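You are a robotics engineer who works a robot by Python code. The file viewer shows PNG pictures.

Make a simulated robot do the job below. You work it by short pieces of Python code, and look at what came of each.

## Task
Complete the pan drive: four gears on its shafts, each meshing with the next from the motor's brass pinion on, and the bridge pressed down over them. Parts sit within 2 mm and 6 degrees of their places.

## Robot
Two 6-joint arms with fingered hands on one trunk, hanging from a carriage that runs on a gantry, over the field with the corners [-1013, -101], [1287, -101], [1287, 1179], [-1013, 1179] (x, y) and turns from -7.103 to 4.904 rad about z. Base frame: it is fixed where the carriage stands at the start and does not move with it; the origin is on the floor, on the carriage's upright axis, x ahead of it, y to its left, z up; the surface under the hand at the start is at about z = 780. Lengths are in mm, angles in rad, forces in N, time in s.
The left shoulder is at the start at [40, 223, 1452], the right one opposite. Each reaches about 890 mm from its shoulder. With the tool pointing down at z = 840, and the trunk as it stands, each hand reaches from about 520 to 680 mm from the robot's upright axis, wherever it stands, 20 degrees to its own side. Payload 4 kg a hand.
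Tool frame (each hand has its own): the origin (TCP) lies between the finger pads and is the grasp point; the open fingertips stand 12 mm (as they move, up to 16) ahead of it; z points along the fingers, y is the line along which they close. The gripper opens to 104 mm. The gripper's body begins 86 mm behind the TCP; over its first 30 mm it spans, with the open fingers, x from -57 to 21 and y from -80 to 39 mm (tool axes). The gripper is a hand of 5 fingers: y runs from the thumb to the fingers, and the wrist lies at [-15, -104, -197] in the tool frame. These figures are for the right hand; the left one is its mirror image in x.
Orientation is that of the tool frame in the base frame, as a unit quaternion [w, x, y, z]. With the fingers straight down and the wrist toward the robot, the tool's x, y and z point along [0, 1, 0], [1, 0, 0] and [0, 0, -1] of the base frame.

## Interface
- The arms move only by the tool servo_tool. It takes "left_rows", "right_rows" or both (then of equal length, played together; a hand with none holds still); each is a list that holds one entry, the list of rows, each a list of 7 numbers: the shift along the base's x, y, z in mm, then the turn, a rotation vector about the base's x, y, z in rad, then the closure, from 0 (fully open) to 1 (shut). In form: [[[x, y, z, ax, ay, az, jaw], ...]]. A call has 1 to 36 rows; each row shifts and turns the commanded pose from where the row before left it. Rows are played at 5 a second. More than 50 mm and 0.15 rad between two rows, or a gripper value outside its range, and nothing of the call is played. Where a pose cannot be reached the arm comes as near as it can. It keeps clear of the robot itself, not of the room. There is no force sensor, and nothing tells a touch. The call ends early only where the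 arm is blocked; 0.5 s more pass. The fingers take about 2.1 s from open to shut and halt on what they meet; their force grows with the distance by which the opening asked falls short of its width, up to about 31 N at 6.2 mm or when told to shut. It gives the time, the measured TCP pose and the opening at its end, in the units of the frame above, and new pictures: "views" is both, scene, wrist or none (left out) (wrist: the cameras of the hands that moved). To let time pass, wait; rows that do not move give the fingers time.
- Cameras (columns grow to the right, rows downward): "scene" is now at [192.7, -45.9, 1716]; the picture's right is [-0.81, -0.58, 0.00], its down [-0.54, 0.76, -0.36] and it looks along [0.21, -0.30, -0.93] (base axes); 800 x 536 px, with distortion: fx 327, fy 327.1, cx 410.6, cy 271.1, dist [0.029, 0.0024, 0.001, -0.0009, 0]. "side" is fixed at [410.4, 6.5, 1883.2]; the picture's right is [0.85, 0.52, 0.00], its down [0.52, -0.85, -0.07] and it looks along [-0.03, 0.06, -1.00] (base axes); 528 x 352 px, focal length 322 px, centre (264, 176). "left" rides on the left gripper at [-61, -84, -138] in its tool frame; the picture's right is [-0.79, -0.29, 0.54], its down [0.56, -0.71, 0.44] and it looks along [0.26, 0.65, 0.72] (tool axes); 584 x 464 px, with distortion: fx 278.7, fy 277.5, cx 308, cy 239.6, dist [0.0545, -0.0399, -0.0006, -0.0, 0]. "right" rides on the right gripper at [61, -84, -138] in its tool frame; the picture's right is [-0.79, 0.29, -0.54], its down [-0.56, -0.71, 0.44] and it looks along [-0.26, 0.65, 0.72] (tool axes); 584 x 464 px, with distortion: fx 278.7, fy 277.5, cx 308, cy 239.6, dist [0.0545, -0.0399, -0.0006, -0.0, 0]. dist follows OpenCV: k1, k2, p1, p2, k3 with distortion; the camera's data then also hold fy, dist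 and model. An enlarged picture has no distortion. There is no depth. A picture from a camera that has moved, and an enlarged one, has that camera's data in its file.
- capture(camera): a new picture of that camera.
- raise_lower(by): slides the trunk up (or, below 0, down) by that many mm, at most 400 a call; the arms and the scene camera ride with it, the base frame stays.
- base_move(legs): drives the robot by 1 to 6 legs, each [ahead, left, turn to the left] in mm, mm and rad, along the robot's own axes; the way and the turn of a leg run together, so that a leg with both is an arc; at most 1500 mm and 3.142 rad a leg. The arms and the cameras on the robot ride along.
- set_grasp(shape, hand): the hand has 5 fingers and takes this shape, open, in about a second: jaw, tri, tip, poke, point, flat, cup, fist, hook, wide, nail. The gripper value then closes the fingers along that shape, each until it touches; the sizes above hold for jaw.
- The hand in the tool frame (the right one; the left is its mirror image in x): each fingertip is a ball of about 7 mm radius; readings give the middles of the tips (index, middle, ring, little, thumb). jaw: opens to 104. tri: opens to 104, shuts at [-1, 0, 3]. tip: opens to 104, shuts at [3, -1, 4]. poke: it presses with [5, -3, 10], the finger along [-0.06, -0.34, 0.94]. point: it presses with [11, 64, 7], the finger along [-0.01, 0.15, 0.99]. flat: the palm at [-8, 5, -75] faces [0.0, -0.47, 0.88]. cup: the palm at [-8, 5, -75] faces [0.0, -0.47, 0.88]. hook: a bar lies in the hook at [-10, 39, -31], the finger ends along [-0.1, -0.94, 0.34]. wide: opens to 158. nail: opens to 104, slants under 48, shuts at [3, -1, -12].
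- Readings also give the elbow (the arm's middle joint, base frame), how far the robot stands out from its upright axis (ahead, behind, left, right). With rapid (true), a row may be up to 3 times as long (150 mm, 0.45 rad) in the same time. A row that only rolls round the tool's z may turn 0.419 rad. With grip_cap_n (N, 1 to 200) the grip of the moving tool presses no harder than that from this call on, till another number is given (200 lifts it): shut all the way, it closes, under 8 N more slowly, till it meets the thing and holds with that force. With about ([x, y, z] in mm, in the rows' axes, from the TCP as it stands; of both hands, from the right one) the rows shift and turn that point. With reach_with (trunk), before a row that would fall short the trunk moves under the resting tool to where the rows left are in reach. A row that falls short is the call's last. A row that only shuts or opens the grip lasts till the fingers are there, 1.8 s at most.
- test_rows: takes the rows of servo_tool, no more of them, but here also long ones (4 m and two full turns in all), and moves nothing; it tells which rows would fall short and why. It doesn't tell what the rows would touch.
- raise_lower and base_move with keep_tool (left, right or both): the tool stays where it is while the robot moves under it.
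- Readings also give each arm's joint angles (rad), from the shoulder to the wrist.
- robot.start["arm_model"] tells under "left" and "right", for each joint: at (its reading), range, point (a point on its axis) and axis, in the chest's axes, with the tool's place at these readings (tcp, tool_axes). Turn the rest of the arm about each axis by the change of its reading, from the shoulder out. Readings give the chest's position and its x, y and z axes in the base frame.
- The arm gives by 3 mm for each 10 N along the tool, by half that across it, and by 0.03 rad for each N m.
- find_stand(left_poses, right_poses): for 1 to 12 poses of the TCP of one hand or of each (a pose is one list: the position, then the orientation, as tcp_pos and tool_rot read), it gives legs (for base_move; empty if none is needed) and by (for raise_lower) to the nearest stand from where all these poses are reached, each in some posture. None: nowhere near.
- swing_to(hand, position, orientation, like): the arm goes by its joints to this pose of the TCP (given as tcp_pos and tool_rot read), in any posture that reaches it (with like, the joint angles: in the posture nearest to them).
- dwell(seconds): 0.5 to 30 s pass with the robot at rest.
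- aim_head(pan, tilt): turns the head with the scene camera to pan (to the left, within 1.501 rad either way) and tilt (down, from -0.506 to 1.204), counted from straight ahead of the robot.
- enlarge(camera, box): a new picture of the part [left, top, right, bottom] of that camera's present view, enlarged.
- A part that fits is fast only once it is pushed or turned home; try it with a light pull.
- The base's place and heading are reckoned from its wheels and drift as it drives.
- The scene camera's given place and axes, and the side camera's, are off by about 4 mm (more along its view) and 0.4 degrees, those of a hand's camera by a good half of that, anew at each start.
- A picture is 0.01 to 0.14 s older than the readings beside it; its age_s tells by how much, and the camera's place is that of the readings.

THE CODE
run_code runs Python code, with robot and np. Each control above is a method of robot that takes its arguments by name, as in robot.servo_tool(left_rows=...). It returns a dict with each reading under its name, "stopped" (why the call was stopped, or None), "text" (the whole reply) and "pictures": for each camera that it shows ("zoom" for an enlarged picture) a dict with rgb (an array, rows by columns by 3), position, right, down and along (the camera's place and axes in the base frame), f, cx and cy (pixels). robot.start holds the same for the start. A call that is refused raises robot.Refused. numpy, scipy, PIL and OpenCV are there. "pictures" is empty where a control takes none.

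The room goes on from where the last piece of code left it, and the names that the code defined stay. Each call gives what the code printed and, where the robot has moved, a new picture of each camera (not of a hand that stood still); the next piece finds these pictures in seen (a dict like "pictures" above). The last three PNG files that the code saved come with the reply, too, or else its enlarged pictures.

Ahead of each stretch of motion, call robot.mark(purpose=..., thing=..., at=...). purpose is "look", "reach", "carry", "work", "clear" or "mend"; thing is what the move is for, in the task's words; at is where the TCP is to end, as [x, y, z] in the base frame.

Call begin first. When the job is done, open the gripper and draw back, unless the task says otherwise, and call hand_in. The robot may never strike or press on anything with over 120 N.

Request:
begin()

```text
The code runs in /workdir/runs/start0.
t: 0.0
left_tcp_pos: [592.2, 424.6, 1025.4]
left_tool_rot: [0.0, 0.707, 0.707, 0.0]
left_grip_width: 103.8
left_shape: jaw
left_fingertips: [[-11.4, 58.3, 2.3], [10.0, 59.1, 3.8], [31.2, 59.3, 0.4], [55.2, 54.8, -18.0], [0.0, -58.8, 1.4]]
left_joint angles: [0.38, 0.387, 0.0, 1.461, 0.401, -1.203, -0.045]
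left_elbow: [185.8, 352.7, 1168.0]
right_tcp_pos: [433.5, -346.3, 995.1]
right_tool_rot: [0.0, 0.708, 0.707, 0.0]
right_grip_width: 103.2
right_shape: jaw
right_fingertips: [[11.2, 57.4, 3.1], [-9.9, 58.5, 4.0], [-30.1, 59.4, -0.7], [-54.6, 55.1, -18.7], [-0.1, -58.1, 1.3]]
right_joint angles: [-0.157, 0.339, 0.0, 2.039, 0.25, -1.216, 0.161]
right_elbow: [17.7, -339.9, 1125.2]
trunk travel left (down, up): [-625.0, 175.0]
robot x, y, heading: [-2.7, -4.9, -0.001]
stands out: [668.0, 94.0, 487.0, 409.0]
chest position: [0.2, -0.9, 1451.7]
chest axes: [[1.0, 0.0, 0.0], [0.0, 1.0, 0.0], [0.0, 0.0, 1.0]]
head pan, tilt: [-0.951, 1.201]
at 0 s; pictures: scene, right, left, side
```

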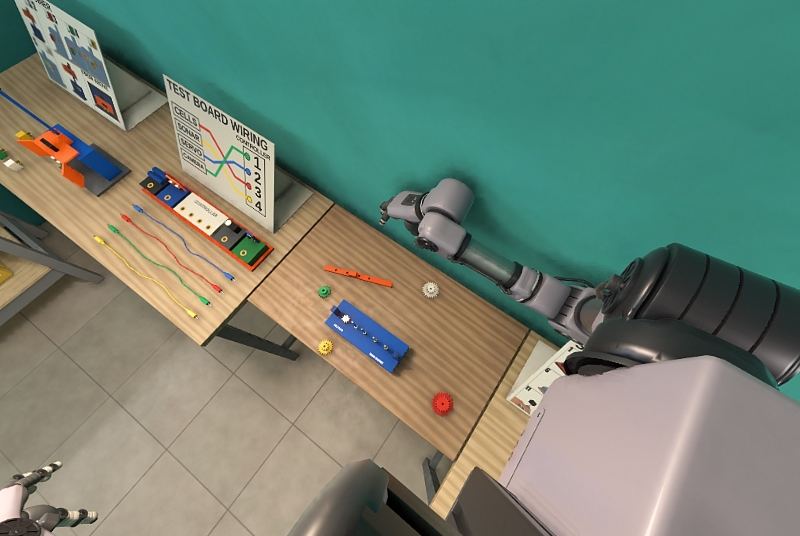

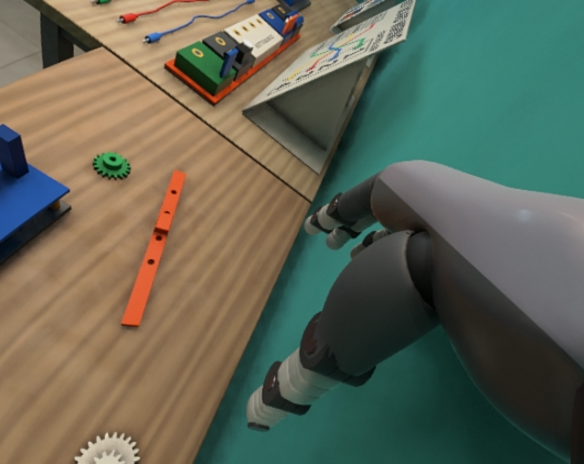

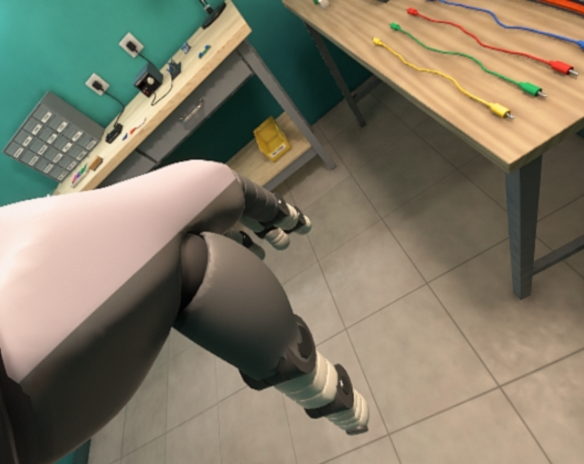

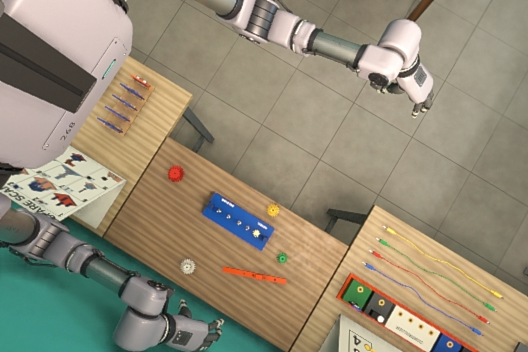

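```python
import numpy as np, cv2
from PIL import Image
print(robot.start.keys())
for k,v in robot.start['pictures'].items():
    print(k,{a:b for a,b in v.items() if a!='rgb'})
print(robot.start['arm_model'])
z1=robot.enlarge(camera='scene',box=[300,250,480,430])
z2=robot.enlarge(camera='side',box=[150,150,310,300])
z3=robot.enlarge(camera='scene',box=[315,290,425,385])
for z in (z1,z2,z3):
    print({a:b for a,b in z['pictures']['zoom'].items() if a!='rgb'}, z['pictures']['zoom']['rgb'].shape)
```

```text
dict_keys(['stopped', 'text', 't', 'left_tcp_pos', 'left_tool_rot', 'left_grip_width', 'left_shape', 'left_fingertips', 'left_joint angles', 'left_elbow', 'right_tcp_pos', 'right_tool_rot', 'right_grip_width', 'right_shape', 'right_fingertips', 'right_joint angles', 'right_elbow', 'trunk travel left (down, up)', 'robot x, y, heading', 'stands out', 'chest position', 'chest axes', 'head pan, tilt', 'pictures', 'arm_model'])
scene {'position': array([ 192.7,  -45.9, 1716. ]), 'right': array([-0.8145, -0.5802,  0.    ]), 'down': array([-0.5408,  0.7591, -0.3624]), 'along': array([ 0.2102, -0.2951, -0.932 ]), 'f': 327.0, 'cx': 410.6, 'cy': 271.1, 'fy': 327.1, 'dist': array([ 0.029 ,  0.0024,  0.001 , -0.0009,  0.    ]), 'model': 'radial', 'age_s': 0.041}
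right {'position': array([ 349.6, -286.5, 1133.2]), 'right': array([ 0.2888, -0.7888,  0.5426]), 'down': array([-0.7056, -0.5583, -0.4362]), 'along': array([ 0.6471, -0.2569, -0.7179]), 'f': 278.7, 'cx': 308.0, 'cy': 239.6, 'fy': 277.5, 'dist': array([ 0.0545, -0.0399, -0.0006, -0.    ,  0.    ]), 'model': 'radial', 'age_s': 0.021}
left {'position': array([ 509.7,  364.2, 1162.7]), 'right': array([-0.2878, -0.7897, -0.5417]), 'down': array([-0.7057,  0.5573, -0.4376]), 'along': array([ 0.6474,  0.2564, -0.7177]), 'f': 278.7, 'cx': 308.0, 'cy': 239.6, 'fy': 277.5, 'dist': array([ 0.0545, -0.0399, -0.0006, -0.    ,  0.    ]), 'model': 'radial', 'age_s': 0.029}
side {'position': array([ 410.4,    6.5, 1883.2]), 'right': array([0.8533, 0.5214, 0.    ]), 'down': array([ 0.5202, -0.8515, -0.0662]), 'along': array([-0.0345,  0.0565, -0.9978]), 'f': 322.0, 'cx': 264.0, 'cy': 176.0, 'age_s': 0.064}
{'left': {'at': [0.37978, 0.38711, 0.0, 1.46032, 0.4009, -1.20271, -0.04451], 'range': [[-1.15192, 2.96706], [-0.40143, 2.56563], [0.0, 0.0], [0.03491, 2.51327], [-2.86234, 2.86234], [-2.00713, 2.00713], [-3.00197, 3.00197]], 'point': [[40.0, 152.4, 0.0], [40.0, 223.0, 0.0], [75.4, 262.0, -88.8], [186.2, 352.9, -284.7], [288.4, 368.4, -284.8], [488.0, 439.6, -229.0], [521.1, 439.6, -272.9]], 'axis': [[0.0, -1.0, 0.0], [0.9288, 0.0, 0.3707], [0.0, 0.0, 0.0], [0.1399, -0.926, -0.3506], [-0.9609, -0.0416, -0.2736], [0.0356, -0.999, 0.0268], [-0.6019, -0.0001, 0.7985]], 'slides': [False, False, False, False, False, False, False], 'tcp': [592.5, 424.6, -426.2], 'tool_axes': [[0.0, 1.0, 0.0], [1.0, 0.0, 0.0001], [0.0001, 0.0, -1.0]]}, 'right': {'at': [-0.15743, 0.33947, 0.0, 2.03942, 0.24888, -1.21719, 0.16074], 'range': [[-1.15192, 2.96706], [-0.40143, 2.56563], [0.0, 0.0], [0.03491, 2.51327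], [-2.86234, 2.86234], [-2.00713, 2.00713], [-3.00197, 3.00197]], 'point': [[40.0, -152.3, 0.0], [40.0, -223.0, 0.0], [24.7, -257.4, -96.1], [19.0, -337.6, -325.2], [122.2, -331.7, -324.8], [329.3, -361.9, -259.7], [362.4, -361.9, -303.7]], 'axis': [[0.0, -1.0, 0.0], [-0.9876, 0.0, 0.1568], [0.0, 0.0, 0.0], [0.0522, -0.9429, 0.3288], [0.9479, 0.1504, 0.2808], [0.128, -0.9871, 0.0966], [0.6018, -0.0001, -0.7987]], 'slides': [False, False, False, False, False, False, False], 'tcp': [433.8, -346.9, -457.0], 'tool_axes': [[-0.0002, 1.0, -0.0003], [1.0, 0.0002, 0.0], [0.0, -0.0003, -1.0]]}}
{'position': array([ 192.7,  -45.9, 1716. ]), 'right': array([-0.8145, -0.5802,  0.    ]), 'down': array([-0.5408,  0.7591, -0.3624]), 'along': array([ 0.2102, -0.2951, -0.932 ]), 'f': 984.6, 'cx': 461.3, 'cy': 63.4, 'age_s': 0.041} (538, 800, 3)
{'position': array([ 410.4,    6.5, 1883.2]), 'right': array([0.8533, 0.5214, 0.    ]), 'down': array([ 0.5202, -0.8515, -0.0662]), 'along': array([-0.0345,  0.0565, -0.9978]), 'f': 755.7, 'cx': 343.8, 'cy': 61.0, 'age_s': 0.064} (352, 528, 3)
{'position': array([ 192.7,  -45.9, 1716. ]), 'right': array([-0.8145, -0.5802,  0.    ]), 'down': array([-0.5408,  0.7591, -0.3624]), 'along': array([ 0.2102, -0.2951, -0.932 ]), 'f': 1859.3, 'cx': 629.7, 'cy': -107.0, 'age_s': 0.041} (538, 800, 3)
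at 0 s; pictures: 002_zoom.png, 003_zoom.png, 004_zoom.png
```

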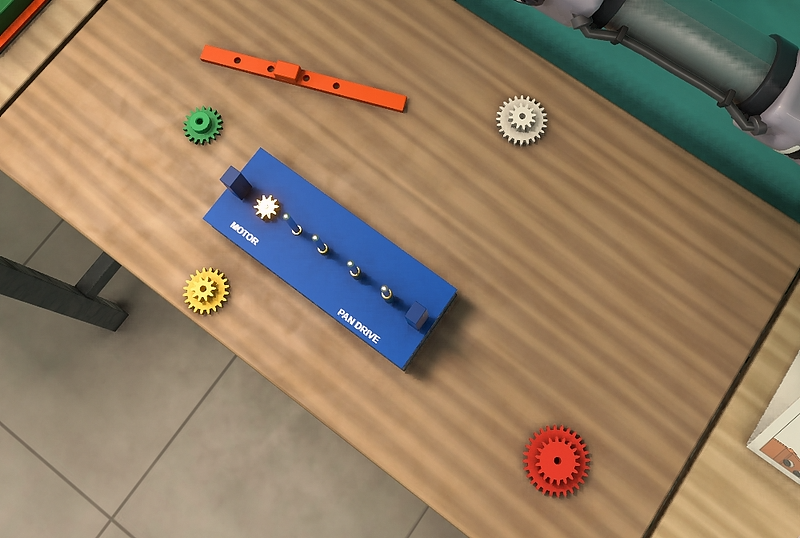

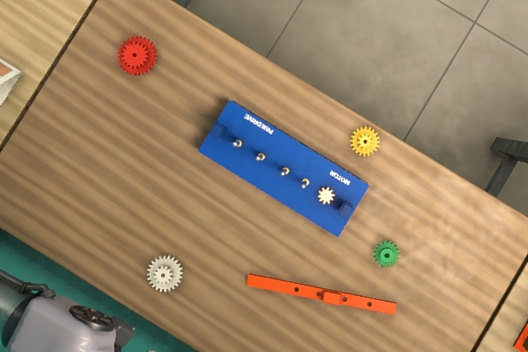

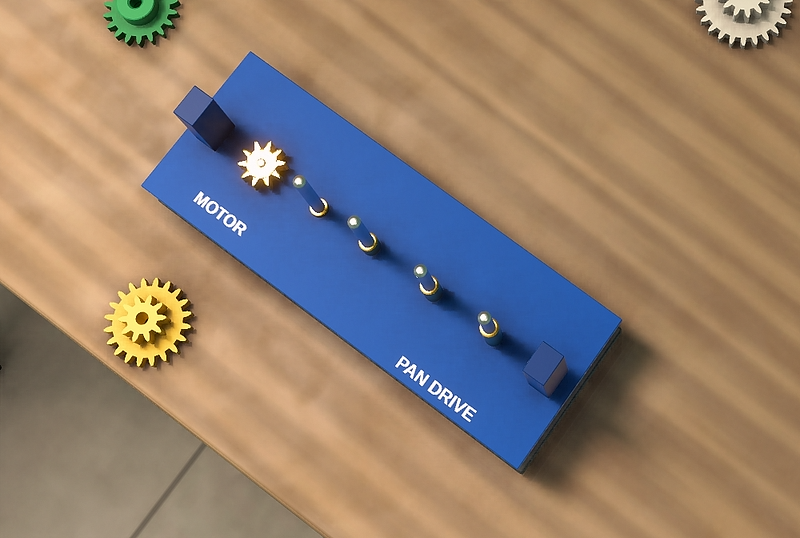

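```python
Z={}
def zoom(name,cam,box):
    r=robot.enlarge(camera=cam,box=box)
    Z[name]=r['pictures']['zoom']; 
    return Z[name]
def crop_up(img,box,s):
    x0,y0,x1,y1=box
    return cv2.resize(img[y0:y1,x0:x1],None,fx=s,fy=s,interpolation=cv2.INTER_CUBIC)
def save(name,img): Image.fromarray(img).save(name)
Z['s1']=z1['pictures']['zoom'];Z['d1']=z2['pictures']['zoom'];Z['s2']=z3['pictures']['zoom']
cs={'green':(324,292),'yellow':(326,347),'white':(431,290),'red':(443,404)}
tiles=[]
for k,(u,v) in cs.items():
    p=zoom('s_'+k,'scene',[u-30,v-20,u+30,v+20])
    print(k,p['f'],p['cx'],p['cy'],p['rgb'].shape)
    tiles.append(crop_up(p['rgb'],(300,169,500,369),3))
save('g.png',np.vstack([np.hstack(tiles[:2]),np.hstack(tiles[2:])]))
p=zoom('s_bridge','scene',[320,255,400,300]); save('b.png',p['rgb'])
p=zoom('s_base','scene',[320,295,415,380]); save('c.png',cv2.resize(p['rgb'],None,fx=2,fy=2,interpolation=cv2.INTER_CUBIC))
```

```text
green 4391.4 1558.4 -10.9 (538, 800, 3)
yellow 4391.4 1529.6 -744.9 (538, 800, 3)
white 4362.4 128.0 16.9 (538, 800, 3)
red 4385.6 -33.1 -1501.0 (538, 800, 3)
at 0 s; pictures: g.png, b.png, c.png
```

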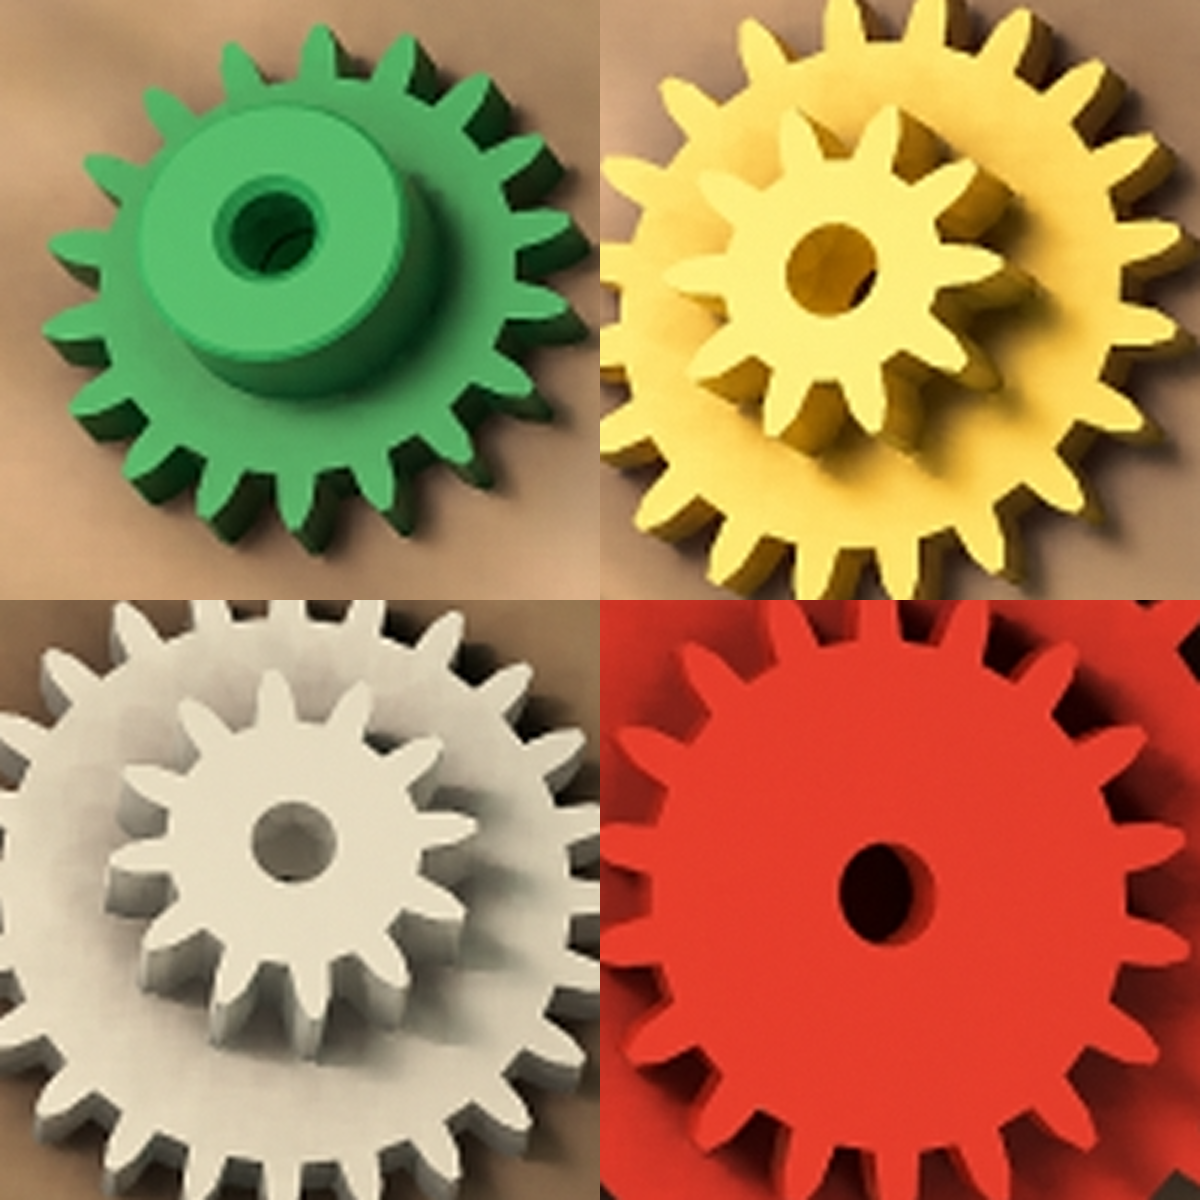

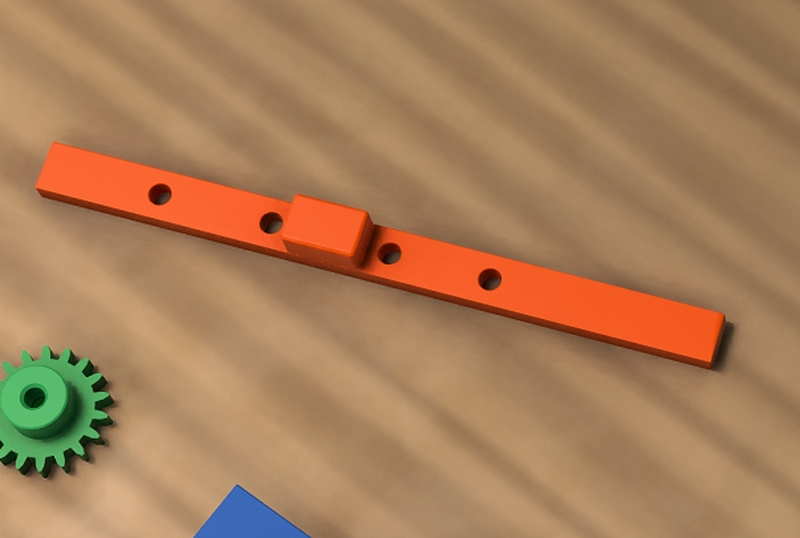

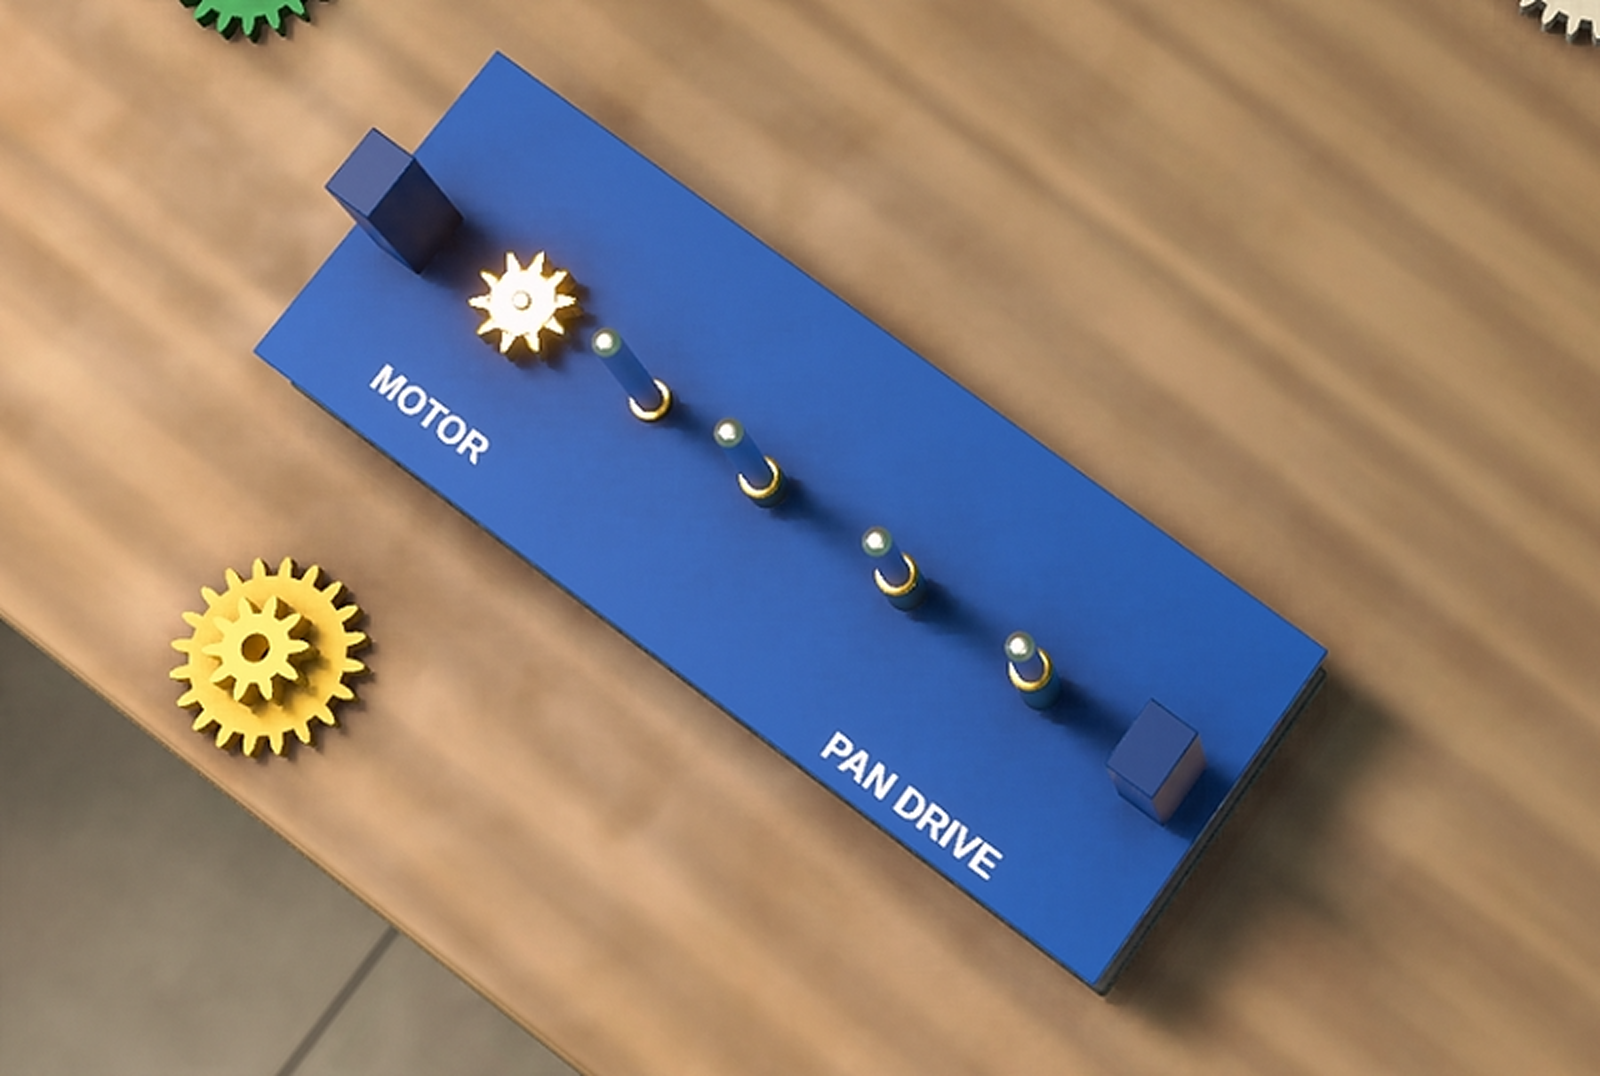

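```python
p=zoom('d_base','side',[198,188,280,252]); print(p['f'],p['rgb'].shape); save('c.png',cv2.resize(p['rgb'],None,fx=3,fy=3,interpolation=cv2.INTER_CUBIC))
tiles=[]
for k,(u,v) in cs.items():
    p=Z['s_'+k]
    tiles.append(crop_up(p['rgb'],(220,89,580,449),2))
save('g.png',np.vstack([np.hstack(tiles[:2]),np.hstack(tiles[2:])]))
p=zoom('r_all','right',[0,100,220,340]); print(p['f'],p['rgb'].shape); save('b.png',cv2.resize(p['rgb'],None,fx=2,fy=2,interpolation=cv2.INTER_CUBIC))
```

```text
1771.2 (352, 528, 3)
532.1 (462, 584, 3)
at 0 s; pictures: c.png, g.png, b.png
```

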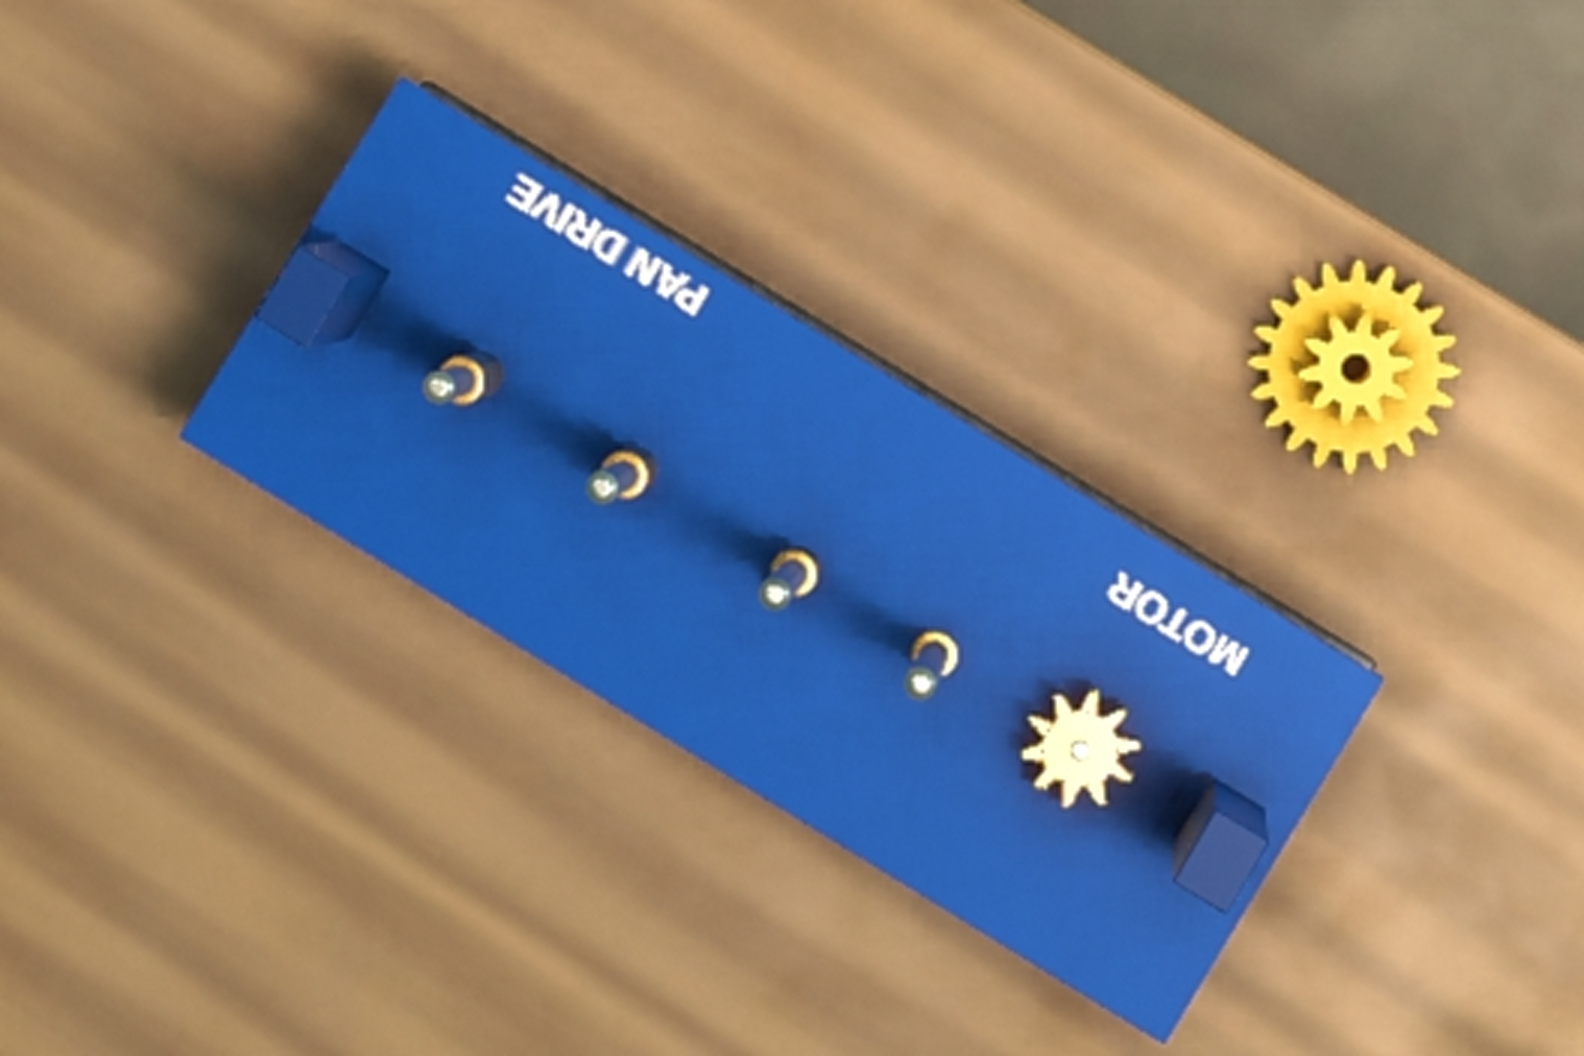

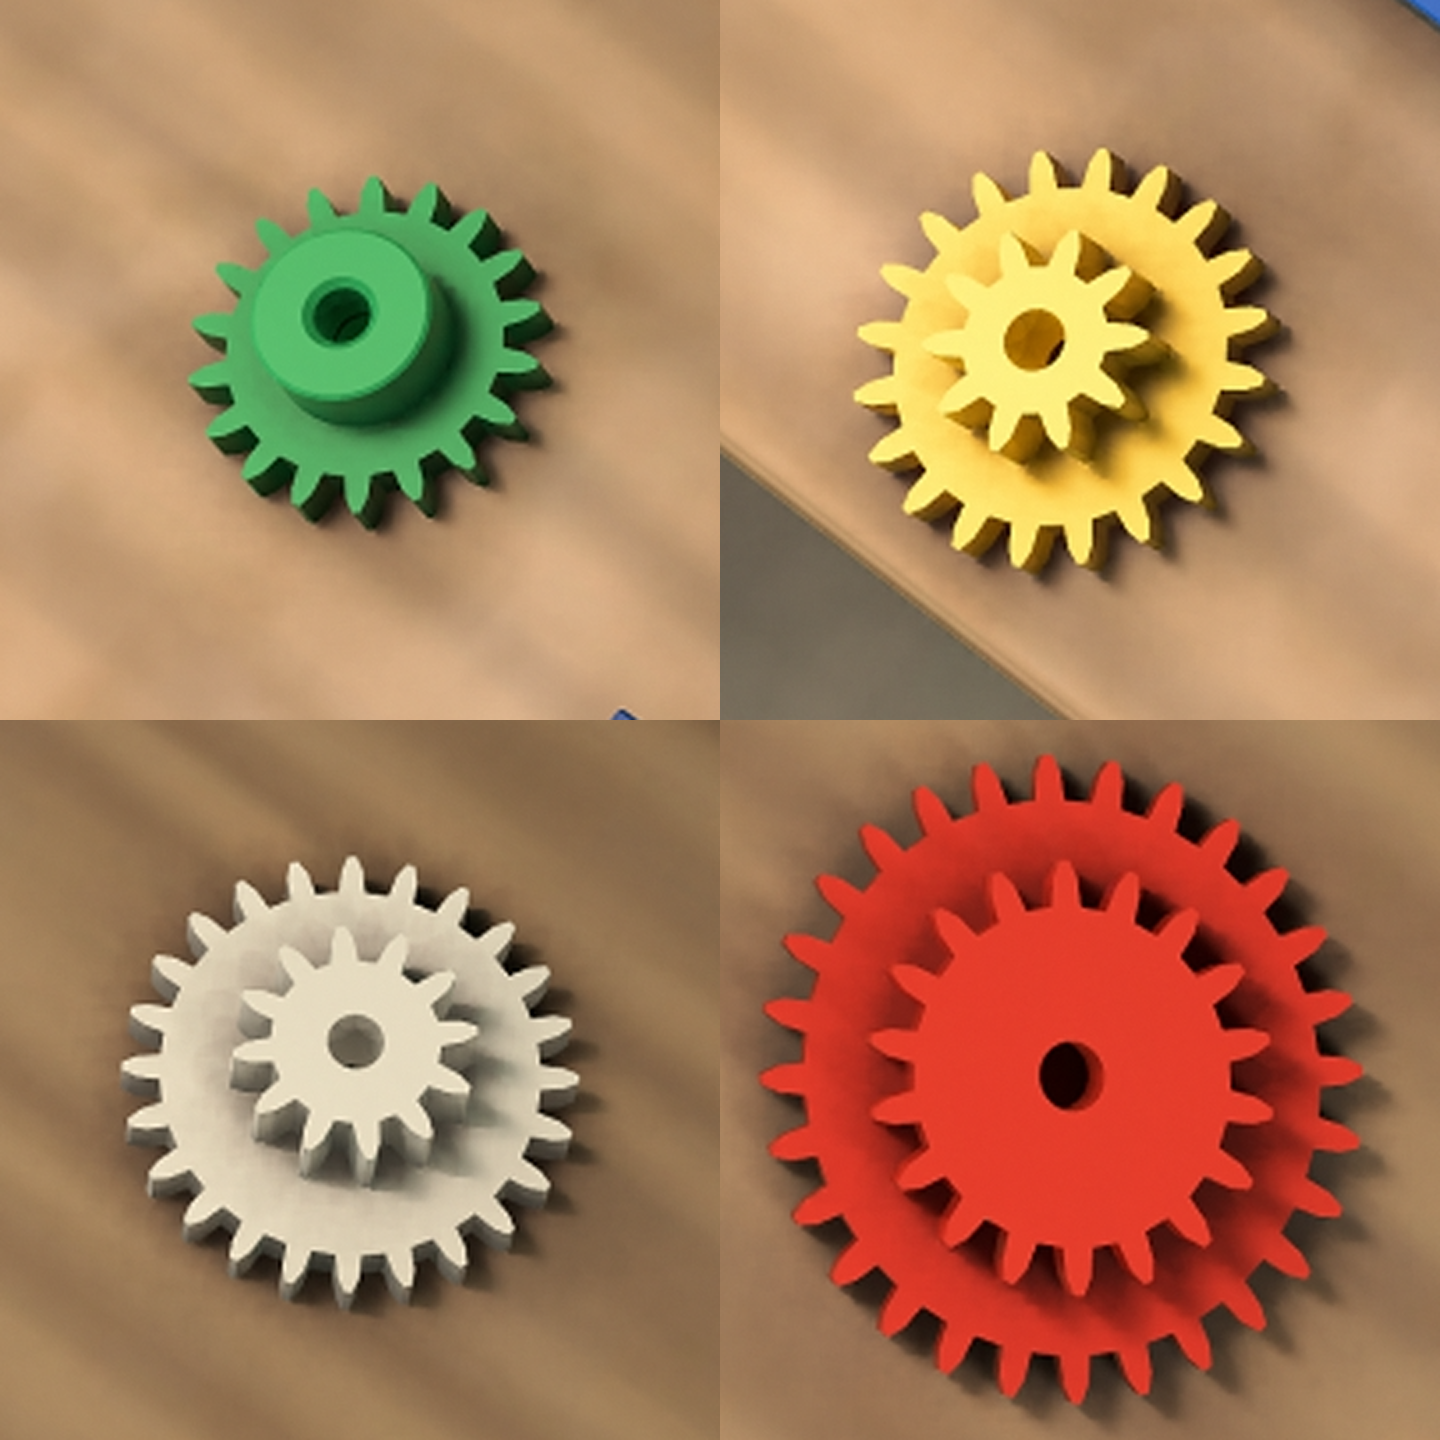

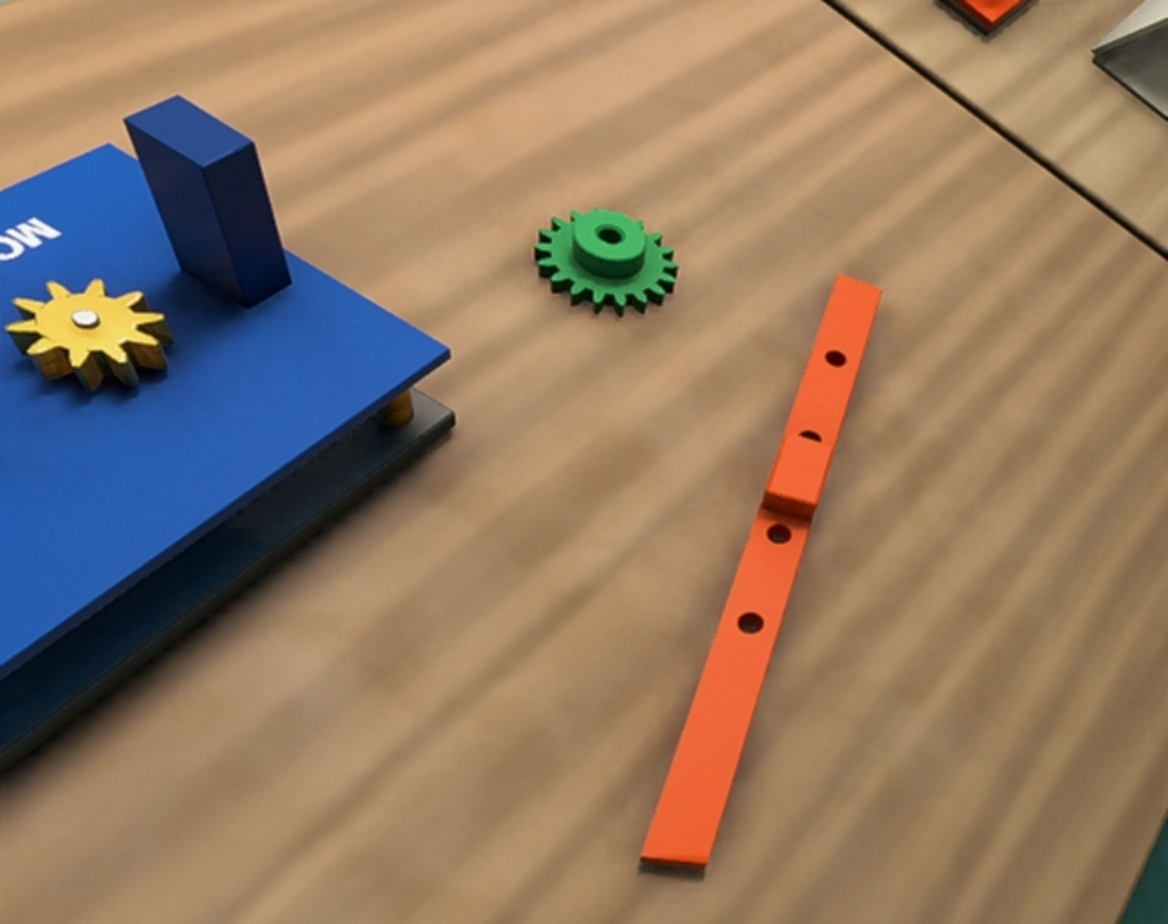

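```python
def undist(p,u,v):
    f=p['f'];fy=p.get('fy',f)
    if 'dist' in p:
        K=np.array([[f,0,p['cx']],[0,fy,p['cy']],[0,0,1]])
        x,y=cv2.undistortPoints(np.array([[[u,v]]],float),K,np.array(p['dist'],float))[0,0]
        return x,y
    return (u-p['cx'])/f,(v-p['cy'])/fy
def ray(p,u,v,s=1,o=(0,0)):
    u=(u+.5)/s-.5+o[0]; v=(v+.5)/s-.5+o[1]
    x,y=undist(p,u,v)
    d=p['along']+x*p['right']+y*p['down']
    return np.array(p['position'],float),d/np.linalg.norm(d)
def onz(r,z): o,d=r; return o+d*(z-o[2])/d[2]
def tri(*rs):
    A=np.zeros((3,3));b=np.zeros(3)
    for o,d in rs:
        M=np.eye(3)-np.outer(d,d);A+=M;b+=M@o
    X=np.linalg.solve(A,b)
    return X,[round(float(np.linalg.norm(np.cross(X-o,d))),2) for o,d in rs]
def proj(p,X):
    X=np.atleast_2d(np.array(X,float))-p['position']
    z=X@p['along'];x=X@p['right']/z;y=X@p['down']/z
    if 'dist' in p:
        k1,k2,p1,p2,k3=p['dist'];r2=x*x+y*y;c=1+k1*r2+k2*r2**2+k3*r2**3
        x,y=x*c+2*p1*x*y+p2*(r2+2*x*x),y*c+p1*(r2+2*y*y)+2*p2*x*y
    return np.stack([p['cx']+p['f']*x,p['cy']+p.get('fy',p['f'])*y],1)
np.set_printoptions(precision=2,suppress=True,linewidth=150)
S={'A':(498,52),'B':(254,351),'C':(1097,985),'D':(1327,651),'p1a':(373,128),'p1b':(326,187),'p1c':(365,217),'p1d':(414,157),'pin':(521,299),'t1':(606,343),'t2':(729,432),'t3':(876,541),'t4':(1019,647),'c1':(650,400),'c2':(759,480),'c3':(895,576),'c4':(1029,670)}
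D={'A':(1166,1043),'B':(1383,679),'C':(403,77),'D':(181,436),'p1a':(1226,912),'p1b':(1265,843),'p1c':(1213,812),'p1d':(1174,881),'pin':(1079,749),'t1':(921,683),'t2':(776,593),'t3':(603,486),'t4':(439,386),'c1':(934,654),'c2':(794,573),'c3':(625,474),'c4':(465,380)}
Rr={'A':(450,352),'B':(108,143),'p1a':(253,142),'p1b':(179,96),'p1c':(124,119),'p1d':(203,166),'pin':(85,317)}
for k in S:
    rs=[ray(Z['s_base'],*S[k],2),ray(Z['d_base'],*D[k],3)]
    print(k,*tri(*rs),end='  ')
    if k in Rr: 
        rr=ray(Z['r_all'],*Rr[k],2)
        print(*tri(rs[0],rr),*tri(rs[1],rr),end='')
    print()
```

```text
A [ 493.76 -146.21  837.49] [1.94, 1.94]  [ 495.32 -148.62  832.18] [0.54, 0.54] [ 495.32 -146.29  828.55] [1.3, 1.3]
B [493.39 -64.49 838.19] [2.16, 2.16]  [495.63 -66.73 832.28] [0.18, 0.18] [495.33 -63.76 829.11] [1.76, 1.76]
C [268.78 -64.68 841.63] [2.39, 2.39]  
D [ 269.33 -145.38  846.57] [1.93, 1.93]  
p1a [ 486.74 -112.75  888.54] [2.05, 2.05]  [ 488.83 -115.19  882.34] [0.44, 0.44] [ 488.5  -112.59  879.48] [1.56, 1.56]
p1b [486.25 -97.87 889.28] [1.8, 1.8]  [ 488.96 -100.08  881.76] [0.26, 0.26] [488.2  -97.92 879.75] [1.7, 1.7]
p1c [474.91 -97.67 891.63] [1.67, 1.67]  [478.15 -99.88 881.78] [0.41, 0.41] [476.93 -98.01 880.12] [1.72, 1.72]
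p1d [ 475.49 -112.81  889.78] [2.07, 2.07]  [ 477.85 -115.37  882.73] [0.39, 0.39] [ 477.33 -112.74  879.85] [1.68, 1.68]
pin [ 449.19 -105.13  854.9 ] [2.14, 2.14]  [ 451.9  -107.82  846.83] [0.05, 0.05] [ 451.16 -105.03  843.48] [2.0, 2.0]
t1 [ 416.48 -105.08  899.49] [1.95, 1.95]  
t2 [ 385.2  -105.09  900.51] [2.14, 2.14]  
t3 [ 347.98 -104.79  903.18] [2.16, 2.16]  
t4 [ 312.83 -104.7   904.81] [2.05, 2.05]  
c1 [ 416.04 -105.05  845.49] [1.95, 1.95]  
c2 [ 384.9  -104.78  854.21] [1.72, 1.72]  
c3 [ 347.88 -104.63  864.87] [1.84, 1.84]  
c4 [ 313.23 -104.7   872.8 ] [2.0, 2.0]
at 0 s; pictures: none, as the robot has not moved
```

```python
p=zoom('r_white','right',[62,400,152,464]); print(p['f'],p['rgb'].shape); a=p['rgb']
p=zoom('r_green','right',[72,135,152,195]); print(p['f'],p['rgb'].shape); b=p['rgb']
save('a.png',cv2.resize(np.hstack([a[:460],b[:460]]),None,fx=1.5,fy=1.5,interpolation=cv2.INTER_CUBIC))
p=zoom('r_bridge','right',[110,160,200,335]); print(p['f'],p['rgb'].shape); save('b.png',cv2.resize(p['rgb'],None,fx=3,fy=3,interpolation=cv2.INTER_CUBIC))
p=zoom('r_base','right',[0,110,90,280]); print(p['f'],p['rgb'].shape); save('c.png',cv2.resize(p['rgb'],None,fx=2.5,fy=2.5,interpolation=cv2.INTER_CUBIC))
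```

```text
1727.5 (462, 584, 3)
2075.9 (462, 584, 3)
740.4 (462, 584, 3)
753.1 (462, 584, 3)
at 0 s; pictures: a.png, b.png, c.png
```

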